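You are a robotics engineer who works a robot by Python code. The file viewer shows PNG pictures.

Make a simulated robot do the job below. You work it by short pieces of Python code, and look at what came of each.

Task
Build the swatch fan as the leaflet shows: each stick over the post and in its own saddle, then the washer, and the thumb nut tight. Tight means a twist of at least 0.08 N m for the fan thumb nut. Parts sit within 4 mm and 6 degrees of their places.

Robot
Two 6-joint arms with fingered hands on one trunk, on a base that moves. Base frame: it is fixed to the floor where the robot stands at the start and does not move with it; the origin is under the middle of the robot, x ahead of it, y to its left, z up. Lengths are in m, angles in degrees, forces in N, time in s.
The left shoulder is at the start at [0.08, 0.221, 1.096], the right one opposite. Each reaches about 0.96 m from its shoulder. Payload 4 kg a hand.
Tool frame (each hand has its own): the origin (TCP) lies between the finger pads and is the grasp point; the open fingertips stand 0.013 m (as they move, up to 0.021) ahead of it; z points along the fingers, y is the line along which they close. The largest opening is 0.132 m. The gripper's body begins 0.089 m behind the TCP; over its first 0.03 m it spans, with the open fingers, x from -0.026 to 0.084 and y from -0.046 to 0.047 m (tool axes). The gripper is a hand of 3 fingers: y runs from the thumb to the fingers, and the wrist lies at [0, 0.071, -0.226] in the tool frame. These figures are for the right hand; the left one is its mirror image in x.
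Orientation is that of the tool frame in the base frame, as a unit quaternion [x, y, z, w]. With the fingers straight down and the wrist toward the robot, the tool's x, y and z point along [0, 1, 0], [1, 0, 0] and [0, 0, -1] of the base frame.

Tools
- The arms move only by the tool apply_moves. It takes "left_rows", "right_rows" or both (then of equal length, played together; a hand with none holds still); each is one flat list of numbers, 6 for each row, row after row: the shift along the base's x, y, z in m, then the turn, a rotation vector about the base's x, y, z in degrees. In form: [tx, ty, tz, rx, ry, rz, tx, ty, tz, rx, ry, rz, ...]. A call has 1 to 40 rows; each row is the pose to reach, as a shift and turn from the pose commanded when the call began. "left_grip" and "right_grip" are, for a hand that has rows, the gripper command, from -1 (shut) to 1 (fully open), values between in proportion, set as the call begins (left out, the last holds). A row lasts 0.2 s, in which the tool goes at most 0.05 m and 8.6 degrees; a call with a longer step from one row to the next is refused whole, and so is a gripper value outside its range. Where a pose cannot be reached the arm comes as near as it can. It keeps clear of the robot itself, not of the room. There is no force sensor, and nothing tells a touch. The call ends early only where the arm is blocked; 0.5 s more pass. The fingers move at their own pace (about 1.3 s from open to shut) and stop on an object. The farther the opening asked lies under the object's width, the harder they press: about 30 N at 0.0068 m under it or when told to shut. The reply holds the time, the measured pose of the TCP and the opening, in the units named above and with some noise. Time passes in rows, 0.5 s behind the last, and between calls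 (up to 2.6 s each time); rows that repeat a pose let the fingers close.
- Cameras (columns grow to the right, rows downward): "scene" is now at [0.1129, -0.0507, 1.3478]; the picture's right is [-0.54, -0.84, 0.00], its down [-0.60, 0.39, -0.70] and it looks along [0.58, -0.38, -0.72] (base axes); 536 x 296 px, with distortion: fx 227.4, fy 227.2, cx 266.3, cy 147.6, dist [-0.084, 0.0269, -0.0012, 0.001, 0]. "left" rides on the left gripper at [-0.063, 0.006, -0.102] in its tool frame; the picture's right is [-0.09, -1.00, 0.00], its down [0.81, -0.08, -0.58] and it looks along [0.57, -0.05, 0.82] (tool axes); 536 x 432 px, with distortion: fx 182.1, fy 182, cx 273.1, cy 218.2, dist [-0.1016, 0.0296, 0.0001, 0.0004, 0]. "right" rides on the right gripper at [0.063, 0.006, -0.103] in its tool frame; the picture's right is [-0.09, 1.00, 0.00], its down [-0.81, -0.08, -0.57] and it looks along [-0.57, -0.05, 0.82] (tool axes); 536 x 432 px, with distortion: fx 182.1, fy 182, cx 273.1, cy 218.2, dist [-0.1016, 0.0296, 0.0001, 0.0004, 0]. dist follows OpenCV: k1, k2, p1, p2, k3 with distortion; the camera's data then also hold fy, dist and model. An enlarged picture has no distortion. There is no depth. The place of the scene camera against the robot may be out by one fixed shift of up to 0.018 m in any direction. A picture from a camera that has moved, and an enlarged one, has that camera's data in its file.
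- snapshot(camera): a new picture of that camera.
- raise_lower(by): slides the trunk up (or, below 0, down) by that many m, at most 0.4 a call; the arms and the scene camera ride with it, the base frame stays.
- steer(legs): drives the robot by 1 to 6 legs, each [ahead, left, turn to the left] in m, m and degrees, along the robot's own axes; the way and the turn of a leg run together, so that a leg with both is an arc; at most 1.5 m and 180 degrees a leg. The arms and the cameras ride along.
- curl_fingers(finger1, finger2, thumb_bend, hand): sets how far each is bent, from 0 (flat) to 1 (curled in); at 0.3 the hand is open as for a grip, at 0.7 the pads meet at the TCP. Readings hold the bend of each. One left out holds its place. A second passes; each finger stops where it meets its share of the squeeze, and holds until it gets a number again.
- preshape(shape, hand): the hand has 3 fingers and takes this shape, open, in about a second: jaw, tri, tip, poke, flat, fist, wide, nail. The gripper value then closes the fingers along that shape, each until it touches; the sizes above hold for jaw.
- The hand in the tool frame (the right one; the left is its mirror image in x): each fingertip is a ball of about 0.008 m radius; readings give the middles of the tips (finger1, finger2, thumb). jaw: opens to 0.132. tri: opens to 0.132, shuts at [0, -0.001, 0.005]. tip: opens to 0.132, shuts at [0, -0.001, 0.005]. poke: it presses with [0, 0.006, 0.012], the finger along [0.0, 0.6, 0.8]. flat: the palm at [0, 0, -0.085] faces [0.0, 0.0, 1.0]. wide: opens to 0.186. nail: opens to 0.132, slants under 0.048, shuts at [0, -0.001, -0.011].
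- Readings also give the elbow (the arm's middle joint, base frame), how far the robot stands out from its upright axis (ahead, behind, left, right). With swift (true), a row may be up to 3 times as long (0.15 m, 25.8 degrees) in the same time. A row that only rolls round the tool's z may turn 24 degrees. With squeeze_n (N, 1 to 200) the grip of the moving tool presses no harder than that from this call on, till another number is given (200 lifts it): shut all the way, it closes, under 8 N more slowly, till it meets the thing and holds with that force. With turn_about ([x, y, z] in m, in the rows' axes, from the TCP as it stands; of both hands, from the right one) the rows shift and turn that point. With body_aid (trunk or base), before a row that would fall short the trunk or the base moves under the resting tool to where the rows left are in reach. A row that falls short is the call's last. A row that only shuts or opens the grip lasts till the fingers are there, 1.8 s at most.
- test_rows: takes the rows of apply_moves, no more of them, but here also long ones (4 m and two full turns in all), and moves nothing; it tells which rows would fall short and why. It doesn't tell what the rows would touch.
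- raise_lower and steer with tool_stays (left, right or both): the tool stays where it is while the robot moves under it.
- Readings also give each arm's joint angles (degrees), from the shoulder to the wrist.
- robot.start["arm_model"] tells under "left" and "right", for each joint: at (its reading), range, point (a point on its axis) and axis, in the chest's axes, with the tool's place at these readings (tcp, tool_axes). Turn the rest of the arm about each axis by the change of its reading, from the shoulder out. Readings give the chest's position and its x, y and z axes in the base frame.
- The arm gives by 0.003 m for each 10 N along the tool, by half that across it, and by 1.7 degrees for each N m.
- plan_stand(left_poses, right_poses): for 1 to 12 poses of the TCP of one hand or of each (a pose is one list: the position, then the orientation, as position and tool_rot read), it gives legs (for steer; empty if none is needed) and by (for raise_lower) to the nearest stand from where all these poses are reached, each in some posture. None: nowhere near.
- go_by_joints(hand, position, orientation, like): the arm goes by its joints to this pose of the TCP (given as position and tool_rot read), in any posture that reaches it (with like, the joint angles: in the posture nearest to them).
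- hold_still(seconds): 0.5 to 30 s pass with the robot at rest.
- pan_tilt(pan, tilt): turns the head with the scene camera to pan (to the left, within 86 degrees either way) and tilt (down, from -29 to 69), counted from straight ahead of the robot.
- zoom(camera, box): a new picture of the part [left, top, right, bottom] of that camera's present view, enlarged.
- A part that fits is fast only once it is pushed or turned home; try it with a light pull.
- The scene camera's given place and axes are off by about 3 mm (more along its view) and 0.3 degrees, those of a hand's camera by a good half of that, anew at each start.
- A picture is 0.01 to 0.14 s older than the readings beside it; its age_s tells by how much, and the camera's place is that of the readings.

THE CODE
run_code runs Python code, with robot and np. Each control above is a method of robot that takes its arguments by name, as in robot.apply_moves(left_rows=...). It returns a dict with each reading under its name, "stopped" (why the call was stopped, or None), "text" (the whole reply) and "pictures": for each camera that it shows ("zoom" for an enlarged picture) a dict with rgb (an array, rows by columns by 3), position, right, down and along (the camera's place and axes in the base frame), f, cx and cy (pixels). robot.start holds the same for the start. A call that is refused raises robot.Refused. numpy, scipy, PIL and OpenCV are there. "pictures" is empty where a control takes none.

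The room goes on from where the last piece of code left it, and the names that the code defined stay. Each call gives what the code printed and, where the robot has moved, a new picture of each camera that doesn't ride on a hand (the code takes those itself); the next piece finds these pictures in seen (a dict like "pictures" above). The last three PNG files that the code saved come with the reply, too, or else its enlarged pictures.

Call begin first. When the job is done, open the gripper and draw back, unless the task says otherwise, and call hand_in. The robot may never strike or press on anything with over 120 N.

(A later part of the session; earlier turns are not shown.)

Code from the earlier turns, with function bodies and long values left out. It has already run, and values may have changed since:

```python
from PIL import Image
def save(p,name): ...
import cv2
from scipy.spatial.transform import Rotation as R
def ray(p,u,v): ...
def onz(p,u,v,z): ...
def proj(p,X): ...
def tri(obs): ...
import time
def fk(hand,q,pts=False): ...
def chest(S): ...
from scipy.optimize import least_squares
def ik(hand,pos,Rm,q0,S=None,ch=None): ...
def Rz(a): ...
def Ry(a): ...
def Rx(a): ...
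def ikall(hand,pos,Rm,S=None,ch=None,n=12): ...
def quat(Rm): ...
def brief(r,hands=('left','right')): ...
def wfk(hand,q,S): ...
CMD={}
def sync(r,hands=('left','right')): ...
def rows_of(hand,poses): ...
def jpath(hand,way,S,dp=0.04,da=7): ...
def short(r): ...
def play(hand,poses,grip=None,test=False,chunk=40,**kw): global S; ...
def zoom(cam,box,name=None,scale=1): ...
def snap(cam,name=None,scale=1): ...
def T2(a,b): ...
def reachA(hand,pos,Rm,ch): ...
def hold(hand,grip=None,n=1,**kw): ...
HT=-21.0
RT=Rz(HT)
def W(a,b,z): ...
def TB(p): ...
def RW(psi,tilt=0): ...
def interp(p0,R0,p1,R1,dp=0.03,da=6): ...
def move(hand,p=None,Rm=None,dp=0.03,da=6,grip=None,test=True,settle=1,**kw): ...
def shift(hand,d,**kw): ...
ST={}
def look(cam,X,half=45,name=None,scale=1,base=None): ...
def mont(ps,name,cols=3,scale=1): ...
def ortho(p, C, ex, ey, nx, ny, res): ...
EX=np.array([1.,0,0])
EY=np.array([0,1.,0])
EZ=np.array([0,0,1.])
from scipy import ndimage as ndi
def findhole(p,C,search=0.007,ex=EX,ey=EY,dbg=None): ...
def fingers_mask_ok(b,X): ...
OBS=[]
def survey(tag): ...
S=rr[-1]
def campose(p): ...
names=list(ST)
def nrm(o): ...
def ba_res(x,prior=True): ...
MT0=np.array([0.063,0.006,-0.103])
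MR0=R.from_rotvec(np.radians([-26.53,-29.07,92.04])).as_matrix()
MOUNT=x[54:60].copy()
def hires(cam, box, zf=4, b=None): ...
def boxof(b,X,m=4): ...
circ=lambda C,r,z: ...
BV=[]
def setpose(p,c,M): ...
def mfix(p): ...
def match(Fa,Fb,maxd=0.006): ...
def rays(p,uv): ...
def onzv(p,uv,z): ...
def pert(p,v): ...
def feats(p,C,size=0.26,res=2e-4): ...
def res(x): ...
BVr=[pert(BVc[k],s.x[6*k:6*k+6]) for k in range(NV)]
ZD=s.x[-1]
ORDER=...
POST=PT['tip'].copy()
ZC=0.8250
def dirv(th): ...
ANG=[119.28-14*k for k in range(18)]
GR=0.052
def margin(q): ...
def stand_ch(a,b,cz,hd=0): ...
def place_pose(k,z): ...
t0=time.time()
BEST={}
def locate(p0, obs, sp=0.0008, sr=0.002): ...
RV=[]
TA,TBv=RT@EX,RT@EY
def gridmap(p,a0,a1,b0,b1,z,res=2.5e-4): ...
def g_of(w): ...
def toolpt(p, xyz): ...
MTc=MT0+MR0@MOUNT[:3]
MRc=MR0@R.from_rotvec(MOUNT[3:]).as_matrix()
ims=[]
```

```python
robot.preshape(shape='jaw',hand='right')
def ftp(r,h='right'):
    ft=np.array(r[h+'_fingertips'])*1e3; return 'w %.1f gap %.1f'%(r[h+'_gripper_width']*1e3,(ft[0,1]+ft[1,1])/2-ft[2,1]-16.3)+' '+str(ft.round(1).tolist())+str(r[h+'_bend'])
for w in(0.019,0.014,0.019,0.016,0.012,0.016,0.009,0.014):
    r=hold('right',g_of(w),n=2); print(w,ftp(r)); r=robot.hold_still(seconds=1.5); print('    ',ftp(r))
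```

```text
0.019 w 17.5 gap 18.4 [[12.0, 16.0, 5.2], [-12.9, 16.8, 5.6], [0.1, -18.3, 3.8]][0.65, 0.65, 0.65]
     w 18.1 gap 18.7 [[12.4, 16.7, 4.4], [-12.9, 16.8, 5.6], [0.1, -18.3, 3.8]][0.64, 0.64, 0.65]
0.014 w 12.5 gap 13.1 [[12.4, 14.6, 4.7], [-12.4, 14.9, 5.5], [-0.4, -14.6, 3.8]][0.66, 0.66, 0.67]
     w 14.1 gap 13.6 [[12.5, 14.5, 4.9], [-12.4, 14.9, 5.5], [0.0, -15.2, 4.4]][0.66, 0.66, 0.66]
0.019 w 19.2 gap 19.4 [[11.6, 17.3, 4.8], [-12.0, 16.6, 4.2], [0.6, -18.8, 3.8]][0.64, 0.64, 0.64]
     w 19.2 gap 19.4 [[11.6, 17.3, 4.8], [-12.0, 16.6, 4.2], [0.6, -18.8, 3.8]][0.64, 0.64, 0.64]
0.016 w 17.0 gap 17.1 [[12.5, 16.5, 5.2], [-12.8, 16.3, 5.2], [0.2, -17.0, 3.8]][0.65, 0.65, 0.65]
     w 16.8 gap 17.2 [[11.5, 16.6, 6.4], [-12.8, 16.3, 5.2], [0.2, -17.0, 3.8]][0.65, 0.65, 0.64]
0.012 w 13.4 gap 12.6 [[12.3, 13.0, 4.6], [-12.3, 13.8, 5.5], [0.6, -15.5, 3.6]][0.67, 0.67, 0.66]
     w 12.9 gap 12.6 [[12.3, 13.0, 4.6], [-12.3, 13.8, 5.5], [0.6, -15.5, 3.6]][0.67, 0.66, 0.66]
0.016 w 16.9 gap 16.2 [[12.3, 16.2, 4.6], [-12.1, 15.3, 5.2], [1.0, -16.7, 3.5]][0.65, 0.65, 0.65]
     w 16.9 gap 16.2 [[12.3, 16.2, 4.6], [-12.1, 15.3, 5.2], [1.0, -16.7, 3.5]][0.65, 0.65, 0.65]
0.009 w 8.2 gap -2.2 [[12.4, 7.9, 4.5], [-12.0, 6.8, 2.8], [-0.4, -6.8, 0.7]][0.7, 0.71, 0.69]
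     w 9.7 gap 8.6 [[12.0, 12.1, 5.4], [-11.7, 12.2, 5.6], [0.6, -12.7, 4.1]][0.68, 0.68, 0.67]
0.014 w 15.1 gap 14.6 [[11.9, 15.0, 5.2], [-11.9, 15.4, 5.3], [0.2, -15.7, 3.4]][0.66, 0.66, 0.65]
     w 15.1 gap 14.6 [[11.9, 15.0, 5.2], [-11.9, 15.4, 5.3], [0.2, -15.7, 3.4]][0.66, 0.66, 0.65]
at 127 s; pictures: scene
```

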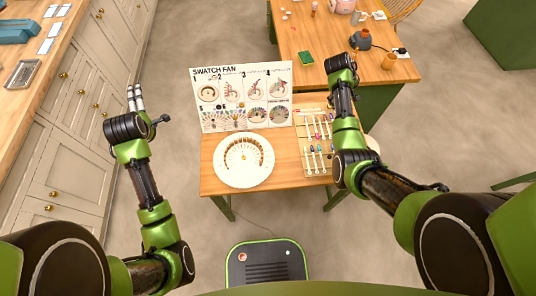

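```python
hold('right',1.0,n=2)
def survey(tag):
    b=snap('right'); dbg=[]
    for n,(A,B) in ST.items():
        if not fingers_mask_ok(b,A): continue
        z=look('right',A,30,base=b); h=findhole(z,A,0.004,dbg=dbg)
        if h is None: continue
        OBS.append(dict(tag=tag,n=n,p={k:v for k,v in z.items() if k!='rgb'},uv=h['uv'],d=h['d'],score=h['score'],cmd=CMD['right'],meas=(np.array(S['right_position']),R.from_quat(S['right_tool_rot']).as_matrix())))
    return dbg
views=[((0.68,-0.35,0.98),RW(100,25)),((0.68,-0.35,0.98),RW(100,-25)),((0.68,-0.33,0.98),RW(100)@Rx(25)),((0.66,-0.35,0.98),RW(110)@Rx(-25)),
 ((0.66,-0.35,0.98),RW(60,-30)),((0.66,-0.35,0.98),RW(60,30)),((0.66,-0.30,0.98),RW(145,20)),((0.66,-0.30,0.98),RW(145,-20)),((0.66,-0.33,0.98),RW(120,-35)),((0.66,-0.33,0.98),RW(120,35))]
for k,(t,Rm) in enumerate(views):
    q=reachA('right',W(*t),Rm,chest(S)); 
    if q is None or margin(q)<4 or abs(q[5])<20: print('skip',k,q); continue
    try: r=move('right',W(*t),Rm,settle=2)
    except RuntimeError as e: print(k,e); continue
    dbg=survey(10+k); print(k,len(dbg),q.round(0))
good=[o for o in OBS if o['score']>80 and 0.005<o['d']<0.0066]
tags=sorted({o['tag'] for o in good}); print(tags,len(good))
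```

```text
0 17 [   4.   39.    0.   50.  -45.  -98. -116.]
1 10 [  10.    7.    0.   98.  -31.  -71. -100.]
2 10 [ -6.  18.   0.  78. -65. -89. -98.]
3 12 [  17.   25.    0.   78.  -12.  -94. -129.]
4 9 [  1.   9.   0.  94. -49. -97. -59.]
skip 5 None
6 13 [  -3.   17.    0.   86.  -38.  -80. -150.]
7 11 [  14.    6.    0.  101.    1.  -63. -152.]
8 9 [  17.   -1.    0.  104.   -8.  -53. -123.]
9 15 [  -2.   33.    0.   56.  -51.  -94. -133.]
[0, 1, 2, 3, 4, 5, 6, 10, 11, 12, 13, 14, 16, 17, 18, 19] 194
at 150 s; pictures: scene, 498_zoom.png, 499_zoom.png, 500_zoom.png
```

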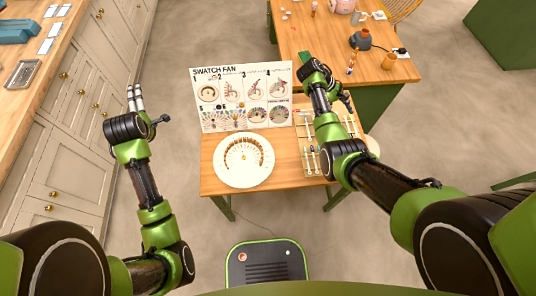

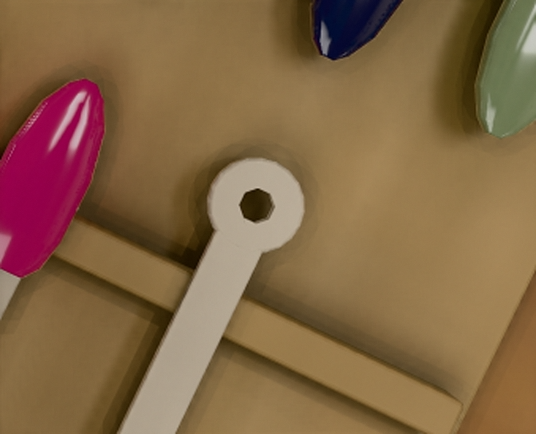

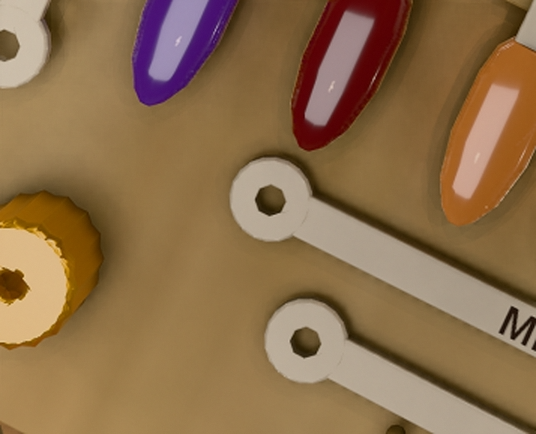

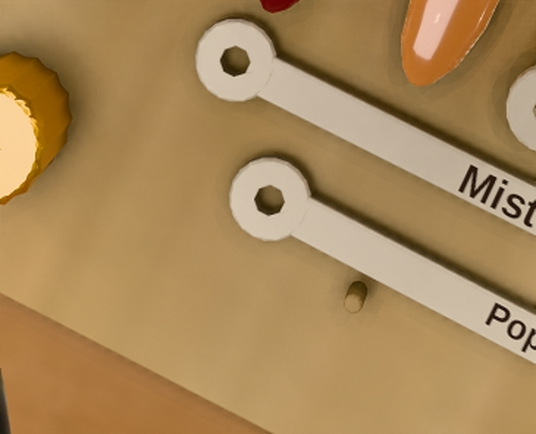

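```python
first={t:[o for o in good if o['tag']==t][0] for t in tags}
# nominal mount as reported (mean of picture pose against tool reading)
mt=np.array([first[t]['meas'][1].T@(campose(first[t]['p'])[0]-first[t]['meas'][0]) for t in tags]); print(mt.mean(0),mt.std(0))
mr=R.from_matrix([first[t]['meas'][1].T@campose(first[t]['p'])[1] for t in tags]); print(np.degrees(mr.mean().as_rotvec()),np.degrees(mr.as_rotvec()).std(0))
MR0=mr.mean().as_matrix()
cam0={}
for t in tags:
    c,M=campose(first[t]['p']); pm,Rm_=first[t]['meas']
    cam0[t]=((c+pm+Rm_@MT0)/2,R.from_matrix([M,Rm_@MR0]).mean().as_matrix())
gi=np.array([names.index(o['n']) for o in good]); ti=np.array([tags.index(o['tag']) for o in good]); NN=np.array([nrm(o) for o in good])
def ba2(x):
    Pn=x[:54].reshape(18,3); m=x[54:60]; V=x[60:].reshape(-1,6)
    cs=np.array([cam0[t][0]+cam0[t][1]@m[:3] for t in tags])+V[:,:3]
    Ms=R.from_rotvec(V[:,3:]).as_matrix()@np.array([cam0[t][1] for t in tags])@R.from_rotvec(m[3:]).as_matrix()
    y=np.einsum('nji,nj->ni',Ms[ti],Pn[gi]-cs[ti])
    return np.r_[((y[:,:2]/y[:,2:]-NN)/2e-4).ravel(),m[:3]/0.002,m[3:]/0.003,(V[:,:3]/5e-4).ravel(),(V[:,3:]/0.0012).ravel()]
s=least_squares(ba2,np.r_[np.array([ST[n][0] for n in names]).ravel(),np.zeros(6+6*len(tags))],x_scale=1e-3,loss='soft_l1'); x3=s.x
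cov=np.linalg.inv(s.jac.T@s.jac); print('mount',x3[54:57]*1e3,np.degrees(x3[57:60]),'sd',np.sqrt(np.diag(cov))[54:57]*1e3, 'tool',MT0+MR0@x3[54:57])
print(x3[60:].reshape(-1,6).std(0)*1e3,np.sqrt((s.fun[:2*len(good)]**2).mean()))
for n,P in zip(names,x3[:54].reshape(18,3)): print(n,TB(P),(P-ST[n][0])*1e3)
def blank(): Image.new('RGB',(8,8)).save('n.png')
blank()
```

```text
[ 0.0631  0.0062 -0.1032] [0.0008 0.0009 0.001 ]
[-26.5538 -29.0854  92.0395] [0.1009 0.0678 0.0985]
mount [-0.2232  0.8055 -0.3847] [-0.0222 -0.0807 -0.0475] sd [0.3894 0.4097 0.4761] tool [ 0.0626  0.0057 -0.1038]
[0.3733 0.2888 0.3943 0.5467 0.5644 0.591 ] 0.6143987700830864
Forest [ 0.5171 -0.4765  0.8184] [-0.0618 -1.0169  1.3326]
Blush [ 0.514  -0.4424  0.8184] [-0.0336 -1.1399  1.1812]
Lilac [ 0.5139 -0.4104  0.8184] [-0.006  -1.2451  1.1476]
Saffron [ 0.5136 -0.3721  0.8184] [ 0.0279 -1.3487  1.084 ]
Cobalt [ 0.5136 -0.3463  0.8183] [ 0.0468 -1.4182  0.9819]
Lagoon [ 0.5134 -0.2823  0.8184] [ 0.108  -1.5713  0.8168]
Ink [ 0.5133 -0.2503  0.8184] [ 0.1401 -1.6549  0.7711]
Sage [ 0.5132 -0.2182  0.8183] [ 0.178  -1.7392  0.7125]
Lemon [ 0.6742 -0.4738  0.8183] [-0.4966 -1.2202  1.2558]
Jet [ 0.7825 -0.4425  0.8182] [-0.807  -1.3783  1.3279]
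Cocoa [ 0.8132 -0.4064  0.8181] [-0.9006 -1.4736  1.332 ]
Iris [ 0.6799 -0.3786  0.8183] [-0.4341 -1.4618  1.148 ]
Garnet [ 0.6738 -0.3458  0.8183] [-0.3673 -1.5655  1.0507]
Apricot [ 0.6737 -0.3137  0.8183] [-0.3158 -1.6288  0.9325]
Fuchsia [ 0.7974 -0.2874  0.8182] [-0.5908 -1.84    1.0182]
Pebble [ 0.6734 -0.2497  0.8183] [-0.2495 -1.8149  0.8616]
Mist [ 0.822  -0.3477  0.808 ] [-0.8018 -1.7237  1.2093]
Poppy [ 0.8442 -0.3293  0.8082] [-0.8944 -1.809   1.2546]
at 150 s; pictures: n.png
```

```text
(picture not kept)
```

```python
MOUNT=x3[54:60].copy(); MTc=MT0+MR0@MOUNT[:3]; MRc=MR0@R.from_rotvec(MOUNT[3:]).as_matrix()
for n,P in zip(names,x3[:54].reshape(18,3)):
    d=ST[n][1]-ST[n][0]; d[2]=0; ST[n]=[P.copy(),P+d]
RES=1.5e-4; NR=1901; CD=np.r_[POST[:2],ZD]
st=[]
for p in BVr:
    o=ortho(p,CD,EX,EY,NR,NR,RES).astype(np.float32); sat=(o[...,0]-o[...,2])/(o[...,0]+1)
    g=o[...,1]; bad=((sat>0.55)&(o[...,0]>60))|(o.max(2)<6)
    bad=cv2.morphologyEx(bad.astype(np.uint8),cv2.MORPH_OPEN,np.ones((5,5)))|cv2.morphologyEx((g<70).astype(np.uint8),cv2.MORPH_OPEN,np.ones((21,21)))
    bad=cv2.dilate(bad,np.ones((11,11)))>0
    bg=cv2.GaussianBlur(cv2.morphologyEx(g,cv2.MORPH_CLOSE,np.ones((25,25))),(0,0),4)
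    v=g/np.maximum(bg,1); v[bad]=np.nan; st.append(v)
import warnings
with warnings.catch_warnings():
    warnings.simplefilter('ignore'); REF=np.nanmedian(np.array(st),0)
val=np.isfinite(REF); REF=np.nan_to_num(REF,nan=1).astype(np.float32)
Y,X=np.mgrid[:NR,:NR]; rr_=np.hypot(X-NR//2,Y-NR//2)*RES
PH=22
ok=(cv2.erode(val.astype(np.uint8),np.ones((2*PH+1,2*PH+1)))>0)&(rr_>0.03)&(rr_<0.126)
cs=cv2.goodFeaturesToTrack(cv2.GaussianBlur(REF,(0,0),1.5),300,0.12,26,mask=ok.astype(np.uint8),blockSize=25).reshape(-1,2).astype(int)
PATCH=cs; im=cv2.cvtColor((np.clip(REF,0,1)*255).astype(np.uint8),cv2.COLOR_GRAY2RGB)
for c in cs: cv2.rectangle(im,tuple(c-PH),tuple(c+PH),(255,0,0),1)
Image.fromarray(im).resize((950,950),Image.LANCZOS).save('a.png'); print(len(cs))
def px2w(c): return CD+np.c_[(c[:,0]-NR//2)*RES,-(c[:,1]-NR//2)*RES,np.zeros(len(c))]
def locbase(p,search=0.004,verbose=False):
    for it,sr_ in enumerate((search,0.0008)):
        o=ortho(p,CD,EX,EY,NR,NR,RES)[...,1].astype(np.float32); s_=int(sr_/RES); A=[];B=[]
        for c in PATCH:
            x0,y0=c-PH-s_; w=2*(PH+s_)+1
            if x0<0 or y0<0 or x0+w>NR or y0+w>NR: continue
            win=o[y0:y0+w,x0:x0+w]
            if win[s_+PH,s_+PH]==0 and win.mean()<5: continue
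            m=cv2.matchTemplate(win,REF[c[1]-PH:c[1]+PH+1,c[0]-PH:c[0]+PH+1],cv2.TM_CCOEFF_NORMED); j,i=np.unravel_index(m.argmax(),m.shape)
            if m[j,i]<0.86 or i in(0,2*s_) or j in(0,2*s_): continue
            dx=(m[j,i-1]-m[j,i+1])/(2*(m[j,i-1]-2*m[j,i]+m[j,i+1])); dy=(m[j-1,i]-m[j+1,i])/(2*(m[j-1,i]-2*m[j,i]+m[j+1,i]))
            A.append(c);B.append(c+[i+dx-s_,j+dy-s_])
        if len(A)<5: return None,len(A)
        A=np.array(A,float);B=np.array(B)
        _,inl=cv2.estimateAffinePartial2D(A,B,method=cv2.RANSAC,ransacReprojThreshold=4 if it==0 else 2); inl=inl.ravel()>0
        if inl.sum()<5: return None,int(inl.sum())
        uv=proj(p,px2w(B[inl])); Xs=px2w(A[inl])
        v,e=locate(p,[(p,u,X_) for u,X_ in zip(uv,Xs)],sp=max(0.002,sr_),sr=0.002 if it==0 else 0.001); p=pert(p,v)
        if verbose: print(inl.sum(),len(A),v*1e3,np.sqrt((e**2).mean()))
    return p,int(inl.sum())
for k in(0,2,4):
    t0=time.time(); p,n=locbase(mfix(BV[k]),verbose=True); print((p['position']-BVr[k]['position'])*1e3,(proj(p,POST)-proj(BVr[k],POST)),time.time()-t0)
```

```text
231
196 196 [-0.9946  1.4415 -0.6369  1.2561  2.8292  1.1398] 0.1624345120345055
195 195 [ 0.0366 -0.0581 -0.0032  0.1903  0.1348  0.0435] 0.13013768610022397
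[0.1047 0.0642 0.0753] [[-0.0285 -0.1796]] 19.194889068603516
189 189 [-0.5848  0.6576 -0.4746  0.017  -0.9781  1.6453] 0.20134595038374617
189 189 [-0.0053 -0.0104 -0.0083  0.0477 -0.0182  0.0023] 0.17321738354283234
[-0.0853  0.0629  0.0027] [[-0.2141  0.0117]] 1.6586534976959229
219 222 [-0.2874  0.5654 -0.6805  1.7339 -0.4102  0.1673] 0.20323709068627588
220 220 [ 0.0241  0.0373  0.0182 -0.1201  0.0837  0.0303] 0.18302756508574203
[-0.0647  0.0141  0.0188] [[-0.092   0.0606]] 17.435869455337524
at 150 s; pictures: a.png
```

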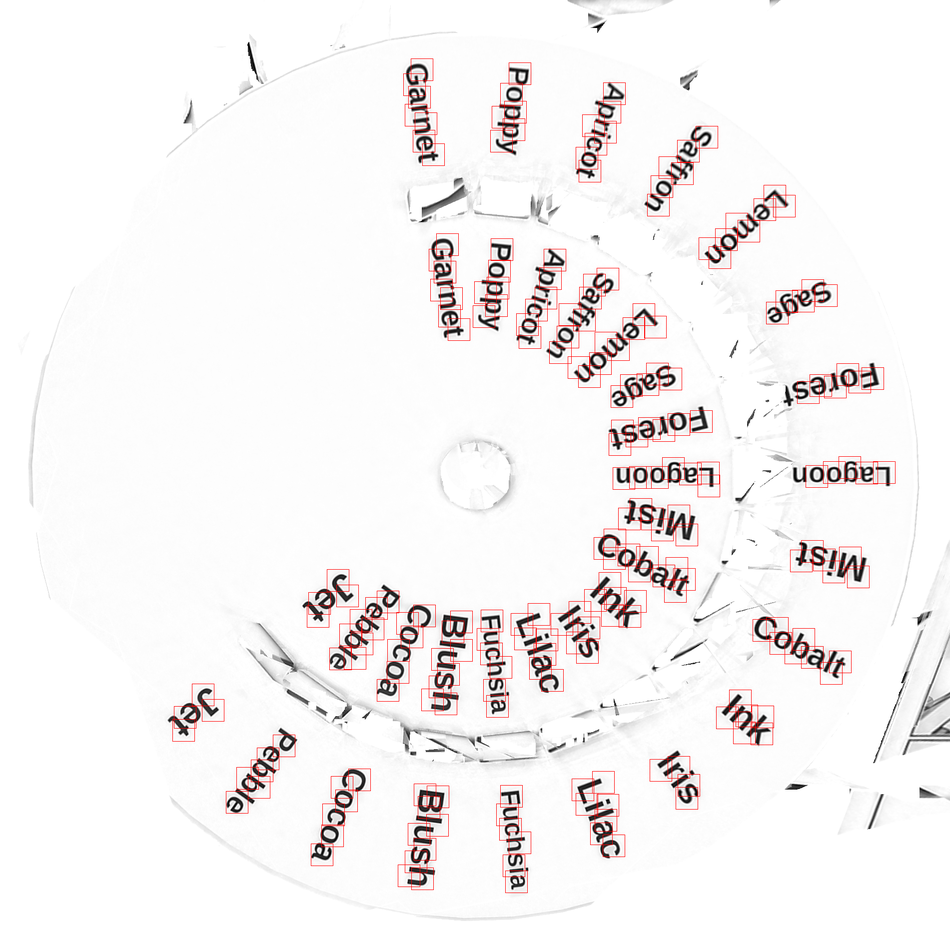

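```python
_ortho0=ortho
def ortho(p,C,ex,ey,nx,ny,res):
    if p.get('dist',None) is not None and np.any(p['dist']): return _ortho0(p,C,ex,ey,nx,ny,res)
    O=np.array(C)-(nx-1)/2*res*ex+(ny-1)/2*res*ey-np.array(p['position'])
    Mi=np.linalg.inv(np.array([p['right'],p['down'],p['along']],float)).T
    H=np.array([[p['f'],0,p['cx']],[0,p['f'],p['cy']],[0,0,1]])@Mi@np.c_[ex*res,-ey*res,O]
    return cv2.warpPerspective(np.asarray(p['rgb']).astype(np.uint8),H,(nx,ny),flags=cv2.INTER_CUBIC|cv2.WARP_INVERSE_MAP)
def toolpose(p):
    c,M=campose(p); Rt=M@MRc.T; return c-Rt@MTc,Rt
LS=0.095
def stickpic(H0,d0,zf=5,b=None):
    b=b or snap('right'); ex=np.cross(d0,EZ)
    return mfix(hires('right',boxof(b,[H0+d0*r+ex*s for r in(-0.016,0.108) for s in(-0.016,0.016)],2),zf,b))
def meas_stick(p,H0,d0,search=0.005,dbg=None,iters=2,up=EZ,fixz=False):
    H=np.array(H0,float); d=np.array(d0,float); c=np.array(p['position'])
    for it in range(iters):
        d=d-up*(d@up); d/=np.linalg.norm(d); ex=np.cross(d,up)
        h=findhole(p,H,search if it==0 else 0.002,ex,d); H=h['X']
        res=1e-4; nx,ny=321,1301; o=ortho(p,H+d*0.05,ex,d,nx,ny,res); f=cv2.GaussianBlur(o.astype(np.float32),(0,0),1.0)
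        row=lambda r:int(round((ny-1)/2-(r-0.05)/res))
        bl=f[...,2]; g=np.gradient(bl,axis=1); E=[]
        for r in np.arange(0.012,0.093,0.001):
            j=row(r); gg=g[j-3:j+4].mean(0); bb=bl[j-3:j+4].mean(0)
            sc=np.minimum(gg[:-90],-ndi.minimum_filter1d(gg,13)[90:]); i=int(np.argmax(sc))
            if sc[i]<3: continue
            a0=max(i-3,1); i=a0+int(np.argmax(gg[a0:i+4])); k0=i+90-7; k=k0+int(np.argmin(gg[k0:min(k0+15,nx-1)]))
            if k>=nx-1 or i<1: continue
            par=lambda y,i:i+(y[i-1]-y[i+1])/(2*(y[i-1]-2*y[i]+y[i+1])+1e-9)
            E.append((r,(par(gg,i)-160)*res,(par(gg,k)-160)*res))
        E=np.array(E); mid=(E[:,1]+E[:,2])/2; sl=np.median(mid/E[:,0]); ok=np.abs(mid-sl*E[:,0])<5e-4
        for _ in range(3):
            co=np.polyfit(E[ok,0],mid[ok],1); ok=np.abs(mid-np.polyval(co,E[:,0]))<1.5e-4
        wd=np.median((E[:,2]-E[:,1])[ok])
        rs=np.arange(0.086,0.106,res); prof=np.array([f[row(r),int(160+np.polyval(co,r)/res)-22:int(160+np.polyval(co,r)/res)+23].mean(0) for r in rs])
        wh=np.median(prof[:20],0); dd=np.linalg.norm(prof-wh,axis=1); i=int(np.argmax(dd>max(25,0.5*np.percentile(dd[-60:],60)))); 
        gd=np.gradient(dd); i=max(i-5,1)+int(np.argmax(gd[max(i-5,1):i+6])); i=min(i,len(gd)-2); rb=rs[0]+par(gd,i)*res
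        Bp=H+d*rb+ex*np.polyval(co,rb); L=np.linalg.norm(Bp-H)
        if dbg is not None and it==iters-1:
            o=o.copy()
            for r,a,b_ in E[ok]: 
                for xx in(a,b_): cv2.circle(o,(int(round(160+xx/res)),row(r)),1,(0,255,0),-1)
            cv2.line(o,(100,row(rb)),(220,row(rb)),(0,255,255),1); cv2.circle(o,(160,row(0)),83,(255,0,0),1); cv2.circle(o,(160,row(0)),28,(255,0,0),1); dbg.append(np.rot90(o,-1))
        k=1 if fixz else LS/L
        H=c+(H-c)*k; Bp=c+(Bp-c)*k; d=(Bp-H)/np.linalg.norm(Bp-H)
    return dict(H=H,d=d,L=L,w=wd,hd=h['d'],n=int(ok.sum()),off=co[1],score=h['score'])
def theta(d): v=TB(d); return float(np.degrees(np.arctan2(v[1],v[0])))
ZG=0.0053  # tool z of the stick's top face when held
def grip_pose(H,d,gr=GR,zg=ZG,dy=0.0):
    Rm=RW(theta(d)+90); return H+d*gr+EZ*zg+Rm[:,1]*dy,Rm
n='Garnet'; H=ST[n][0]; d=dirv(0.3)
gp,gR=grip_pose(H,d)
r=move('right',gp+EZ*0.12,gR); r=move('right',gp+EZ*0.035,gR,grip=g_of(0.05),settle=3); brief(r,('right',))
p=stickpic(H,d); dbg=[]
obs=[]
b=snap('right')
for m_ in ST:
    if fingers_mask_ok(b,ST[m_][0]):
        z=mfix(look('right',ST[m_][0],35,base=b)); h=findhole(z,ST[m_][0],0.003)
        if h and h['score']>80 and 0.005<h['d']<0.0066: obs.append((z,h['uv'],ST[m_][0])); print(m_,end=' ')
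v,e=locate(p,obs); print(v*1e3,e); p2=pert(p,v)
m=meas_stick(p2,H,d,dbg=dbg,fixz=True); print(m,TB(m['H']),theta(m['d']))
m=meas_stick(p,H,d,dbg=dbg); print(m,TB(m['H']),theta(m['d']))
mont(dbg,'a.png',1); save(p,'b.png')
```

```text
right [ 0.554  -0.5837  0.8595] [ 0.179  0.984 -0.002  0.   ] w 0.0507 q [5.0, 35.2, 0.0, 39.1, -41.7, -74.4, -83.9]
t 154.2 stopped None chest [0.0779, -0.0304, 1.4994] [0.0737, -0.029, -21.1]
Lemon Cocoa Iris Garnet Apricot Pebble Mist Poppy [-0.0818 -0.24    0.3582  0.3711 -0.6224 -1.2783] [ 0.0009 -0.5655  0.4633  0.23   -0.3741 -0.3702 -0.9419  0.1219  0.3292  0.2411 -0.0877  0.4219  0.5085 -0.4123  0.5499  0.2658]
{'H': array([ 0.5051, -0.5642,  0.8183]), 'd': array([ 0.935 , -0.3547,  0.    ]), 'L': np.float64(0.09344502041584211), 'w': np.float64(0.00891690794378519), 'hd': np.float64(0.0060544666563558955), 'n': 81, 'off': np.float64(-1.712997336146999e-05), 'score': 112.91683959960938} [ 0.6737 -0.3457  0.8183] 0.22318549487891373
{'H': array([ 0.5052, -0.5642,  0.8157]), 'd': array([ 0.9354, -0.3536,  0.    ]), 'L': np.float64(0.09583716862697052), 'w': np.float64(0.009141550865024328), 'hd': np.float64(0.006204546529365998), 'n': 81, 'off': np.float64(-3.2979089980431818e-06), 'score': 111.02574157714844} [ 0.6738 -0.3457  0.8157] 0.29033809766309665
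at 154 s; pictures: scene, a.png, b.png
```

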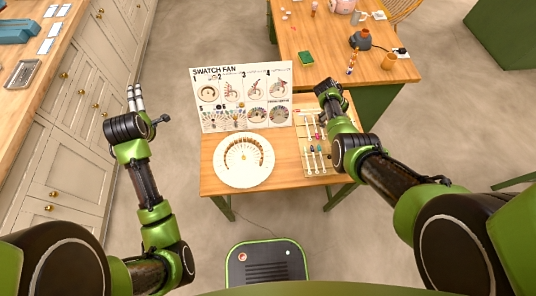

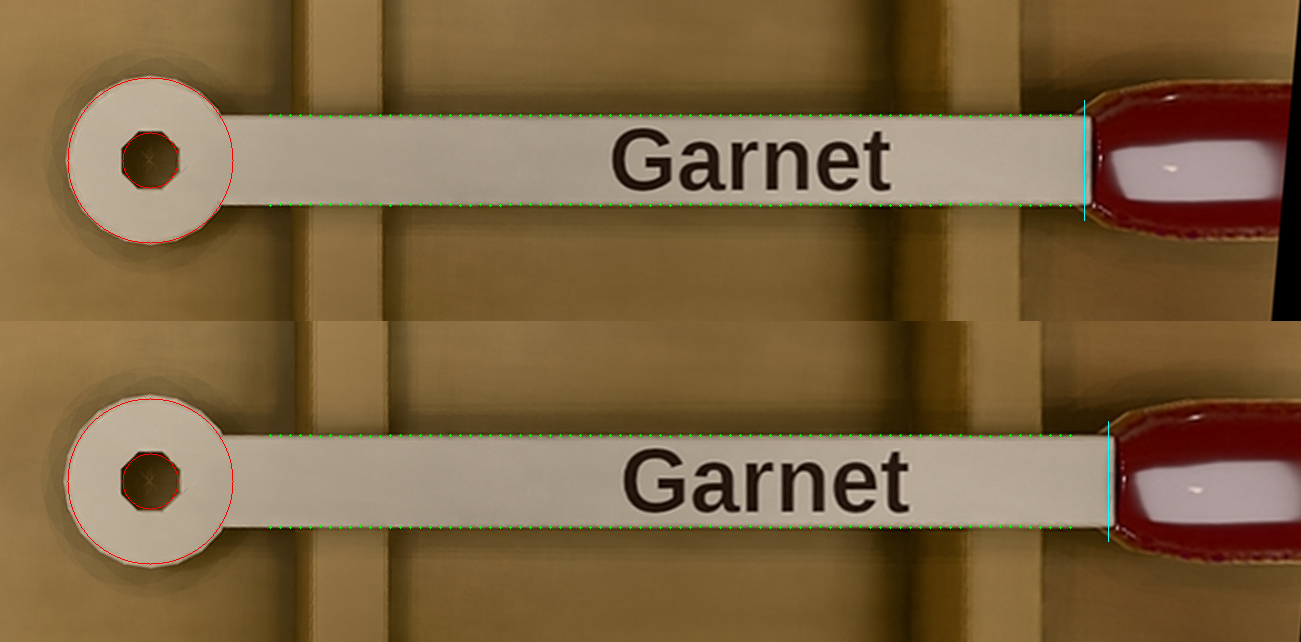

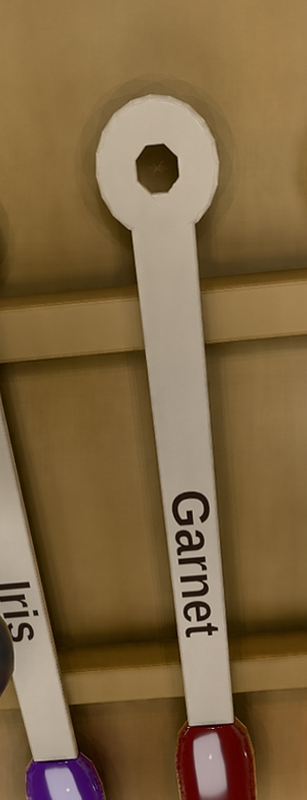

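```python
def meas_stick(p,H0,d0,search=0.005,dbg=None,iters=2,up=EZ,fixz=False):
    H=np.array(H0,float); d=np.array(d0,float); c=np.array(p['position'])
    par=lambda y,i:i+np.clip((y[i-1]-y[i+1])/(2*(y[i-1]-2*y[i]+y[i+1])+1e-9),-1,1)
    for it in range(iters):
        d=d-up*(d@up); d/=np.linalg.norm(d); ex=np.cross(d,up)
        h=findhole(p,H,search if it==0 else 0.002,ex,d); H=h['X']
        res=1e-4; nx,ny=321,1301; o=ortho(p,H+d*0.05,ex,d,nx,ny,res); f=cv2.GaussianBlur(o.astype(np.float32),(0,0),1.0)
        row=lambda r:int(round((ny-1)/2-(r-0.05)/res))
        bl=f[...,2]; g=np.gradient(bl,axis=1); E=[]
        for r in np.arange(0.012,0.091,0.001):
            j=row(r); gg=g[j-3:j+4].mean(0)
            sc=np.minimum(gg[:-90],-ndi.minimum_filter1d(gg,13)[90:]); i=int(np.argmax(sc))
            if sc[i]<3: continue
            a0=max(i-3,1); i=a0+int(np.argmax(gg[a0:i+4])); k0=i+90-7; k=k0+int(np.argmin(gg[k0:min(k0+15,nx-1)]))
            if k>=nx-1 or i<1: continue
            E.append((r,(par(gg,i)-160)*res,(par(gg,k)-160)*res))
        E=np.array(E); mid=(E[:,1]+E[:,2])/2; sl=np.median(mid/E[:,0]); ok=np.abs(mid-sl*E[:,0])<5e-4
        for _ in range(3):
            co=np.polyfit(E[ok,0],mid[ok],1); ok=np.abs(mid-np.polyval(co,E[:,0]))<1.5e-4
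        wd=np.median((E[:,2]-E[:,1])[ok])
        rs=np.arange(0.087,0.106,res); prof=np.array([f[row(r),int(160+np.polyval(co,r)/res)-25:int(160+np.polyval(co,r)/res)+26].mean(0) for r in rs])
        wh=np.median(prof[:15],0); dd=(wh-prof).max(1); i=int(np.argmax(dd>22))
        gd=np.gradient(dd); i=max(i-4,1)+int(np.argmax(gd[max(i-4,1):i+6])); i=min(i,len(gd)-2); rb=rs[0]+par(gd,i)*res
        Bp=H+d*rb+ex*np.polyval(co,rb); L=np.linalg.norm(Bp-H)
        if dbg is not None and it==iters-1:
            o=o.copy()
            for r,a,b_ in E[ok]: 
                for xx in(a,b_): cv2.circle(o,(int(round(160+xx/res)),row(r)),1,(0,255,0),-1)
            cv2.line(o,(100,row(rb)),(220,row(rb)),(0,255,255),1); cv2.circle(o,(160,row(0)),84,(255,0,0),1); cv2.circle(o,(160,row(0)),29,(255,0,0),1); dbg.append(np.ascontiguousarray(np.rot90(o,-1)))
        k=1 if fixz else LS/L
        H=c+(H-c)*k; Bp=c+(Bp-c)*k; d=(Bp-H)/np.linalg.norm(Bp-H)
    return dict(H=H,d=d,L=L,w=wd,hd=h['d'],n=int(ok.sum()),off=co[1],score=h['score'])
def mstr(m): return 'H %s th %.2f L %.2f w %.2f hd %.2f n %d off %.2f sc %.0f'%(TB(m['H']),theta(m['d']),m['L']*1e3,m['w']*1e3,m['hd']*1e3,m['n'],m['off']*1e3,m['score'])
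m=meas_stick(p2,H,d,fixz=True); print(mstr(m))
dbg=[]
for n_ in ST:
    pp=RV[0] if TB(ST[n_][0])[0]<0.6 else RV[1]
    try:
        dd=ST[n_][1]-ST[n_][0]; mm=meas_stick(pp,ST[n_][0]-EZ*0.0011,dd/np.linalg.norm(dd),fixz=True,dbg=dbg); print(n_,mstr(mm))
    except Exception as e: print(n_,e)
mont(dbg,'a.png',3,0.4)
```

```text
H [ 0.6737 -0.3457  0.8183] th 0.22 L 94.07 w 8.92 hd 6.05 n 79 off -0.02 sc 113
Forest H [ 0.5163 -0.4751  0.8173] th 4.68 L 94.64 w 8.86 hd 7.24 n 75 off 0.18 sc 73
Blush H [ 0.5132 -0.4411  0.8173] th 0.33 L 94.53 w 8.82 hd 7.24 n 69 off 0.03 sc 73
Lilac H [ 0.513  -0.4092  0.8173] th 0.39 L 94.63 w 8.92 hd 6.56 n 78 off -0.11 sc 94
Saffron H [ 0.513  -0.3709  0.8173] th 0.29 L 94.26 w 8.87 hd 6.15 n 79 off -0.03 sc 127
Cobalt H [ 0.513  -0.345   0.8172] th 0.29 L 94.30 w 8.85 hd 6.17 n 79 off 0.05 sc 134
Lagoon H [ 0.5127 -0.2808  0.8173] th 0.20 L 94.31 w 9.08 hd 6.20 n 71 off 0.23 sc 125
Ink H [ 0.5125 -0.2487  0.8173] th 0.28 L 94.32 w 8.69 hd 6.23 n 77 off 0.05 sc 132
Sage H [ 0.5123 -0.2164  0.8172] th 0.23 L 94.34 w 8.81 hd 6.14 n 79 off 0.12 sc 123
Lemon H [ 0.6743 -0.4725  0.8172] th 0.38 L 94.13 w 8.81 hd 6.06 n 69 off -0.09 sc 134
Jet H [ 0.7826 -0.4409  0.8171] th -179.24 L 94.28 w 8.84 hd 6.12 n 78 off 0.19 sc 108
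Cocoa H [ 0.8133 -0.4047  0.817 ] th -177.11 L 94.18 w 8.93 hd 6.20 n 79 off 0.13 sc 95
Iris H [ 0.6798 -0.3771  0.8172] th 0.89 L 94.28 w 8.88 hd 6.12 n 79 off -0.00 sc 120
Garnet H [ 0.6736 -0.3442  0.8172] th 0.29 L 94.29 w 8.93 hd 6.12 n 79 off 0.05 sc 125
Apricot H [ 0.6734 -0.312   0.8172] th 0.22 L 94.23 w 9.04 hd 6.13 n 79 off 0.14 sc 130
Fuchsia H [ 0.7973 -0.2854  0.8171] th 179.30 L 94.26 w 8.85 hd 6.15 n 69 off -0.01 sc 108
Pebble H [ 0.673  -0.2478  0.8172] th 0.23 L 94.27 w 8.79 hd 6.12 n 79 off 0.08 sc 117
Mist H [ 0.8221 -0.3458  0.8069] th 90.48 L 94.23 w 8.78 hd 6.19 n 79 off -0.12 sc 103
Poppy H [ 0.8443 -0.3273  0.8071] th 89.58 L 94.33 w 8.83 hd 6.18 n 79 off -0.12 sc 98
at 154 s; pictures: a.png
```

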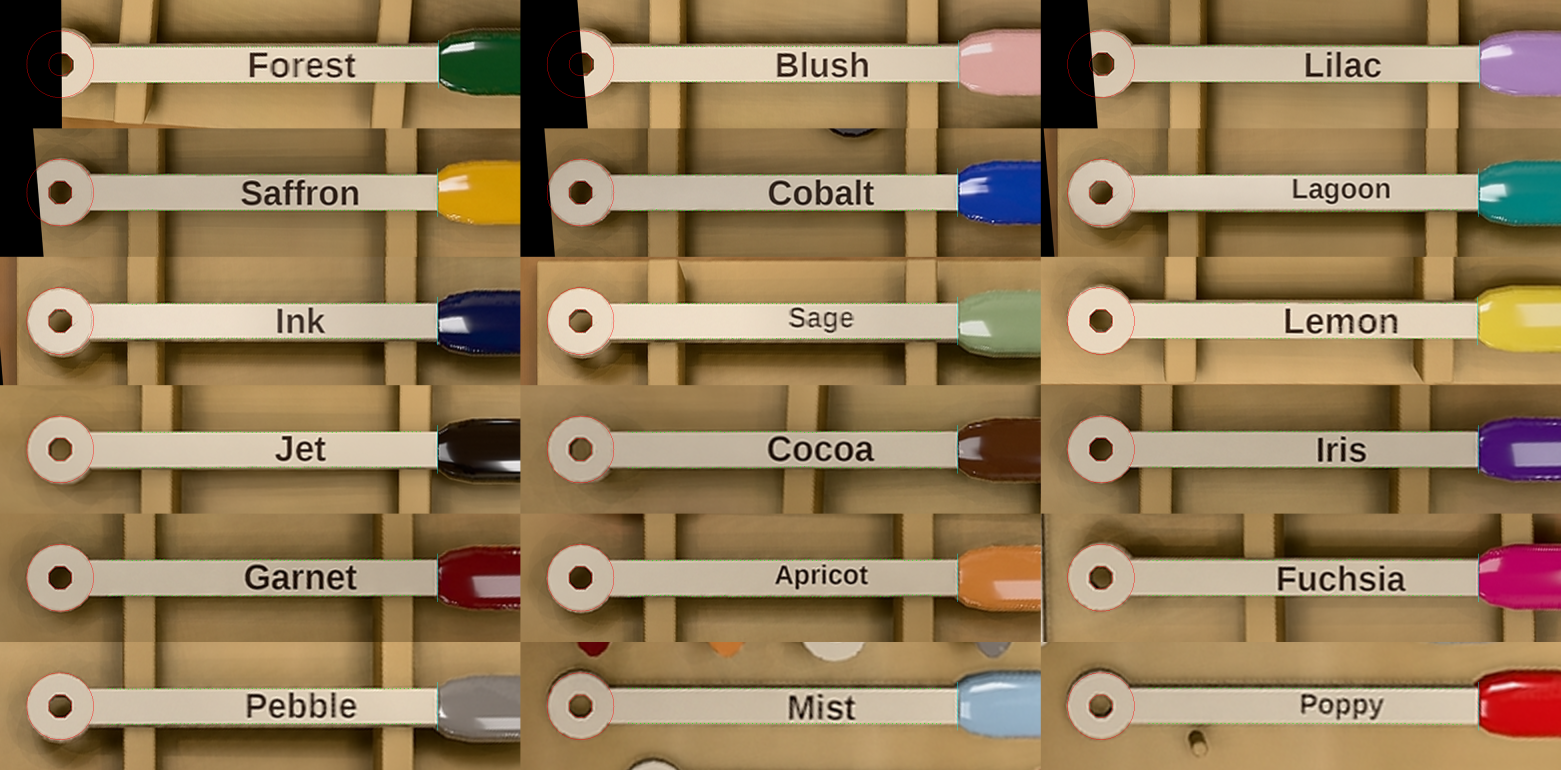

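```python
LS=0.0941
SD={}
for n_ in ST:
    pp=RV[0] if TB(ST[n_][0])[0]<0.6 else RV[1]
    dd=ST[n_][1]-ST[n_][0]; mm=meas_stick(pp,ST[n_][0]-EZ*0.0011,dd/np.linalg.norm(dd),fixz=True); SD[n_]=[ST[n_][0].copy(),mm['d']]
def yaw_of(Rm): v=TB(Rm[:,0]); return float(np.degrees(np.arctan2(v[1],v[0])))-90
def wrap(a): return (a+180)%360-180
def setgrip(w,wait=1.0):
    global S
    hold('right',g_of(w),n=2); S=robot.hold_still(seconds=wait); return S
def servo_stick(n,above,gr=GR,zg=ZG,dy=0,search=0.005,dbg=None,dp=0.008,domove=True,tol=0.0):
    H,d=SD[n]; p=stickpic(H,d); m=meas_stick(p,H,d,search,dbg); SD[n]=[m['H'],m['d']]
    assert m['n']>25 and 0.0083<m['w']<0.0095 and 0.0054<m['hd']<0.0067, mstr(m)
    tp,tR=toolpose(p); gp,gR=grip_pose(m['H'],m['d'],gr,zg,dy)
    dl=gp+EZ*above-tp; dyaw=wrap(yaw_of(gR)-yaw_of(tR))
    print(' ',mstr(m),'| err tool',(tR.T@dl*1e3).round(2),'yaw %.2f'%dyaw)
    if domove and (np.abs(dl).max()>tol): move('right',CMD['right'][0]+dl,Rz(dyaw)@CMD['right'][1],dp=dp,settle=2)
    return dl,p
dbg=[]
servo_stick('Garnet',0.02,dbg=dbg)
r=setgrip(0.016); print(ftp(r))
servo_stick('Garnet',0.012,dbg=dbg)
servo_stick('Garnet',0.0,dbg=dbg,dp=0.004)
dl,p=servo_stick('Garnet',0.0,dbg=dbg,domove=False)
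mont(dbg,'a.png',1,0.6); zoom('right',[180,100,370,280],'b.png',1.5)
```

```text
H [ 0.6737 -0.3456  0.8179] th 0.30 L 94.08 w 8.92 hd 6.07 n 79 off -0.02 sc 117 | err tool [ 0.07 -0.54 15.24] yaw -0.16
w 15.2 gap 17.7 [[12.0, 15.9, 4.4], [-11.8, 16.0, 5.3], [-0.3, -18.0, 4.1]][0.65, 0.65, 0.65]
  H [ 0.6738 -0.3463  0.8179] th 0.27 L 94.10 w 8.96 hd 6.01 n 79 off -0.01 sc 99 | err tool [ 0.35 -0.28  8.24] yaw -0.17
  H [ 0.674  -0.3469  0.8179] th 0.20 L 94.12 w 8.95 hd 6.01 n 79 off 0.04 sc 98 | err tool [ 0.1   0.42 11.05] yaw 0.33
time_s: 161.2
left_position: [0.761, 0.088, 1.1212]
left_tool_rot: [0.611, 0.545, 0.384, 0.427]
left_gripper_width: 0.1319
left_shape: jaw
left_bend: [0.3, 0.3, 0.3]
left_fingertips: [[-0.012, 0.0745, 0.005], [0.0117, 0.0733, 0.0061], [-0.0004, -0.0749, 0.0034]]
left_joint angles: [15.0, -0.8, 0.0, 121.8, -0.1, -90.7, -0.1]
left_elbow: [0.2597, 0.1441, 1.1239]
right_position: [0.5538, -0.5839, 0.8269]
right_tool_rot: [0.179, 0.984, -0.001, -0.003]
right_gripper_width: 0.0152
right_shape: jaw
right_bend: [0.65, 0.65, 0.65]
right_fingertips: [[0.012, 0.0159, 0.0044], [-0.0118, 0.016, 0.0053], [-0.0003, -0.018, 0.0041]]
right_joint angles: [5.0, 46.5, 0.0, 11.4, -46.2, -62.6, -71.8]
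right_elbow: [0.3371, -0.3968, 1.2657]
right hand out of reach, approached as far as the arm can: row 3 (row 3: the arm is stretched; short by 0.003 m and 0.0 degrees)
right joints allow a turn about the tool's z of: [0.0, 0.0]
trunk travel left (down, up): [-0.752, 0.088]
robot x, y, heading: [0.0738, -0.029, -21.1]
stands out: [0.7, 0.29, 0.388, 0.402]
chest position: [0.0777, -0.031, 1.4983]
chest axes: [[0.9315, -0.3638, -0.0027], [0.3638, 0.9315, 0.0], [0.0025, -0.001, 1.0]]
head pan, tilt: [-5.0, 62.1]
Traceback (most recent call last):
  File "code42", line 23, in <module>
    servo_stick('Garnet',0.0,dbg=dbg,dp=0.004)
    ~~~~~~~~~~~^^^^^^^^^^^^^^^^^^^^^^^^^^^^^^^
  File "code42", line 17, in servo_stick
    if domove and (np.abs(dl).max()>tol): move('right',CMD['right'][0]+dl,Rz(dyaw)@CMD['right'][1],dp=dp,settle=2)
                                          ~~~~^^^^^^^^^^^^^^^^^^^^^^^^^^^^^^^^^^^^^^^^^^^^^^^^^^^^^^^^^^^^^^^^^^^^
  File "code21", line 8, in move
    return play(hand,ps,grip=grip,test=test,chunk=25 if da>4 else 40,**kw)
  File "code11", line 15, in play
    print(r['text']); sync(r,(hand,)); raise RuntimeError('short')
                                       ^^^^^^^^^^^^^^^^^^^^^^^^^^^
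RuntimeError: short
at 161 s; pictures: scene, 536_zoom.png, 537_zoom.png, 538_zoom.png
```

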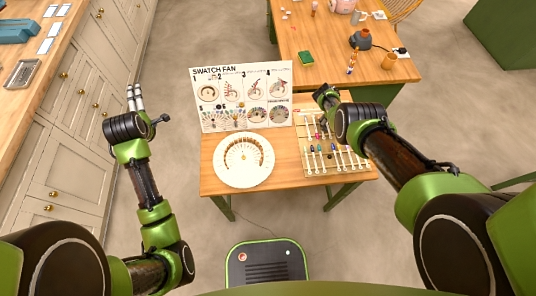

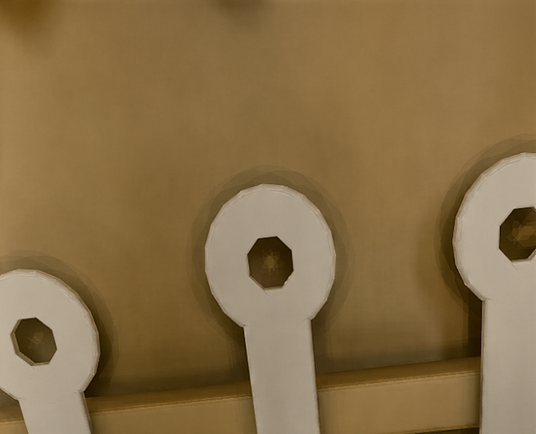

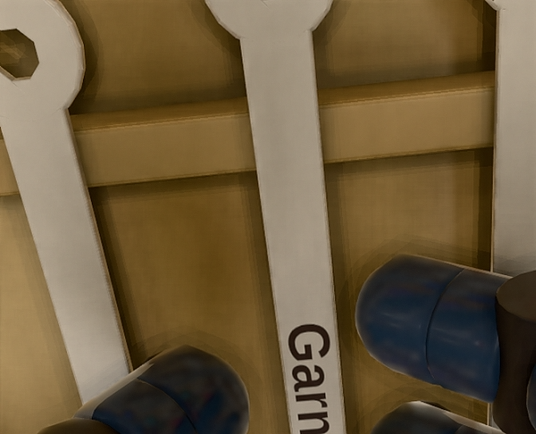

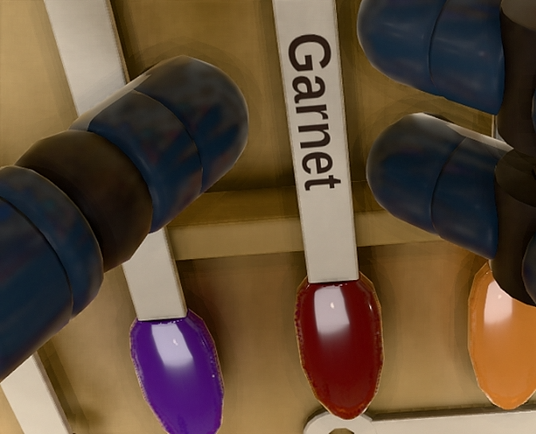

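```python
blank()
def trunk(cz):
    global S
    by=cz-S['chest position'][2]
    if abs(by)<0.005: return
    S=robot.raise_lower(by=float(by)); 
    if short(S): print(S['text'])
    resync()
def resync():
    sync(S)
    p_,R_=CMD['right']
shift('right',[0,0,0.02],dp=0.007); shift('right',[0,0,0.11])
trunk(1.42); brief(S,('right',))
gp,gR=grip_pose(*SD['Garnet'])
move('right',gp+EZ*0.03,gR,settle=2); brief(S,('right',))
dbg=[]
servo_stick('Garnet',0.012,dbg=dbg)
servo_stick('Garnet',0.0,dbg=dbg,dp=0.004)
dl,p=servo_stick('Garnet',0.0,dbg=dbg,domove=False); brief(S,('right',))
mont(dbg,'a.png',1,0.6); zoom('right',[180,100,370,280],'b.png',1.5)
```

```text
right [ 0.5519 -0.5794  0.8797] [ 0.179  0.984 -0.001 -0.003] w 0.0152 q [4.8, 29.9, 0.0, 64.9, -39.9, -90.2, -97.4]
t 165.9 stopped None chest [0.0777, -0.0304, 1.4208] [0.0738, -0.029, -21.1]
right [ 0.5533 -0.5831  0.8517] [0.183 0.983 0.003 0.004] w 0.0152 q [5.4, 30.8, 0.0, 58.9, -39.5, -85.8, -93.8]
t 167.5 stopped None chest [0.0767, -0.0304, 1.4216] [0.0737, -0.029, -21.1]
  H [ 0.6738 -0.3454  0.8182] th 0.19 L 94.09 w 8.93 hd 6.05 n 79 off 0.01 sc 101 | err tool [ 0.07  1.61 15.1 ] yaw 0.30
  H [ 0.6731 -0.3445  0.8197] th 0.18 L 94.10 w 8.92 hd 6.01 n 79 off 0.01 sc 98 | err tool [ 0.31  0.03 12.27] yaw -0.23
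  H [ 0.674  -0.3468  0.8192] th 0.19 L 94.09 w 8.91 hd 6.04 n 79 off -0.02 sc 102 | err tool [ 0.39 -0.44 -0.01] yaw -0.19
right [ 0.5524 -0.5831  0.824 ] [0.179 0.984 0.003 0.003] w 0.0152 q [5.2, 31.7, 0.0, 52.8, -39.9, -81.7, -90.7]
t 169.7 stopped None chest [0.0768, -0.0304, 1.4216] [0.0737, -0.029, -21.1]
at 170 s; pictures: scene, n.png, a.png, b.png
```

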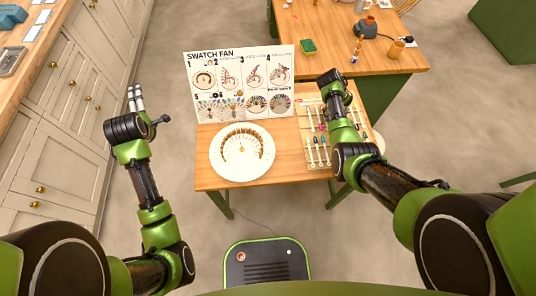

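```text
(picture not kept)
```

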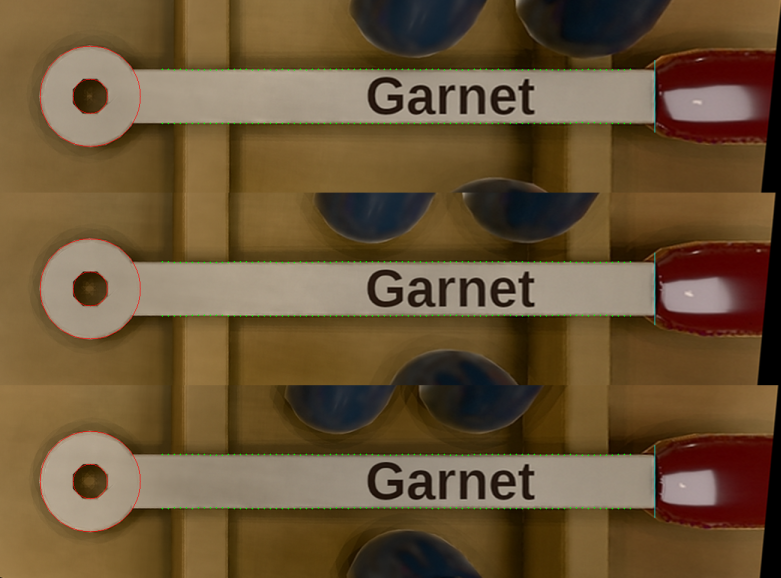

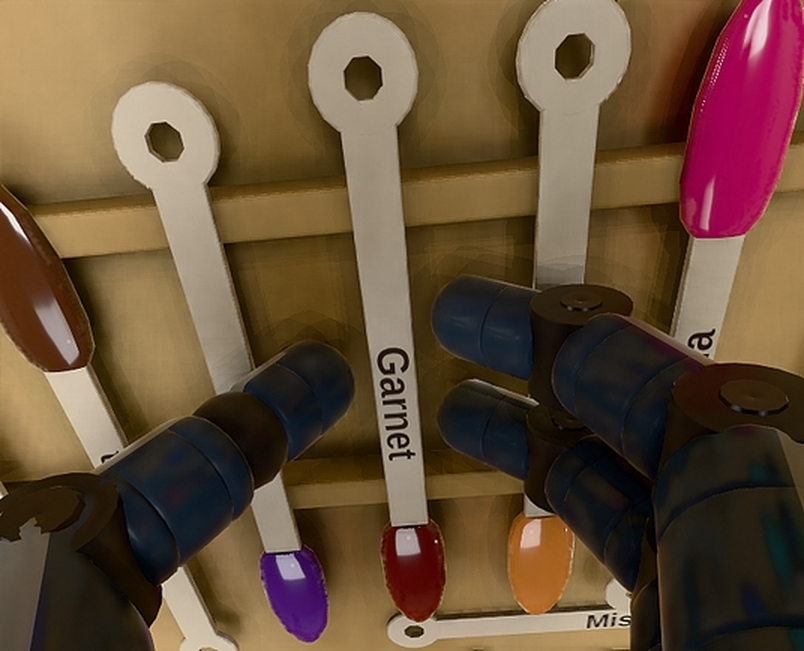

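```python
def inhand(gr=GR,dbg=None,prior=None):
    b=snap('right'); tp,tR=toolpose(mfix(b))
    h0,d0=(np.array([gr,0,ZG]),np.array([-1.,0,0])) if prior is None else prior
    H=tp+tR@h0; d=tR@d0; p=stickpic(H,d,b=b); tp,tR=toolpose(p)
    m=meas_stick(p,H,d,0.006,dbg,up=-tR[:,2])
    h=tR.T@(m['H']-tp); dt=tR.T@m['d']
    print('  in hand: hole',(h*1e3).round(2),'yaw %.2f'%np.degrees(np.arctan2(dt[1],-dt[0])),'w %.2f hd %.2f n %d off %.2f'%(m['w']*1e3,m['hd']*1e3,m['n'],m['off']*1e3))
    return h,dt
r=hold('right',-1,n=8,squeeze_n=6); print(ftp(r))
r=robot.hold_still(seconds=1); print(ftp(r))
dbg=[]; IH=inhand(dbg=dbg)
r=shift('right',[0,0,0.03],dp=0.006,settle=2); print(ftp(r))
IH=inhand(dbg=dbg)
r=robot.hold_still(seconds=5); IH=inhand(dbg=dbg)
mont(dbg,'a.png',1,0.6); zoom('right',[180,100,370,280],'b.png',1.5)
```

```text
w 5.8 gap 5.5 [[11.5, 11.1, 4.7], [-12.1, 11.1, 4.5], [0.3, -10.7, 4.7]][0.68, 0.68, 0.68]
w 5.8 gap 5.5 [[11.5, 11.1, 4.7], [-12.1, 11.1, 4.5], [0.3, -10.7, 4.7]][0.68, 0.68, 0.68]
  in hand: hole [52.47 -0.21  5.36] yaw -0.17 w 8.96 hd 6.05 n 47 off -0.02
w 5.8 gap 5.5 [[11.5, 11.1, 4.7], [-12.1, 11.1, 4.5], [0.3, -10.7, 4.7]][0.68, 0.68, 0.68]
  in hand: hole [52.43 -0.3   5.7 ] yaw -0.08 w 9.06 hd 5.99 n 41 off -0.08
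  in hand: hole [52.43 -0.28  5.7 ] yaw -0.08 w 9.06 hd 5.98 n 41 off -0.06
at 180 s; pictures: scene, a.png, b.png
```

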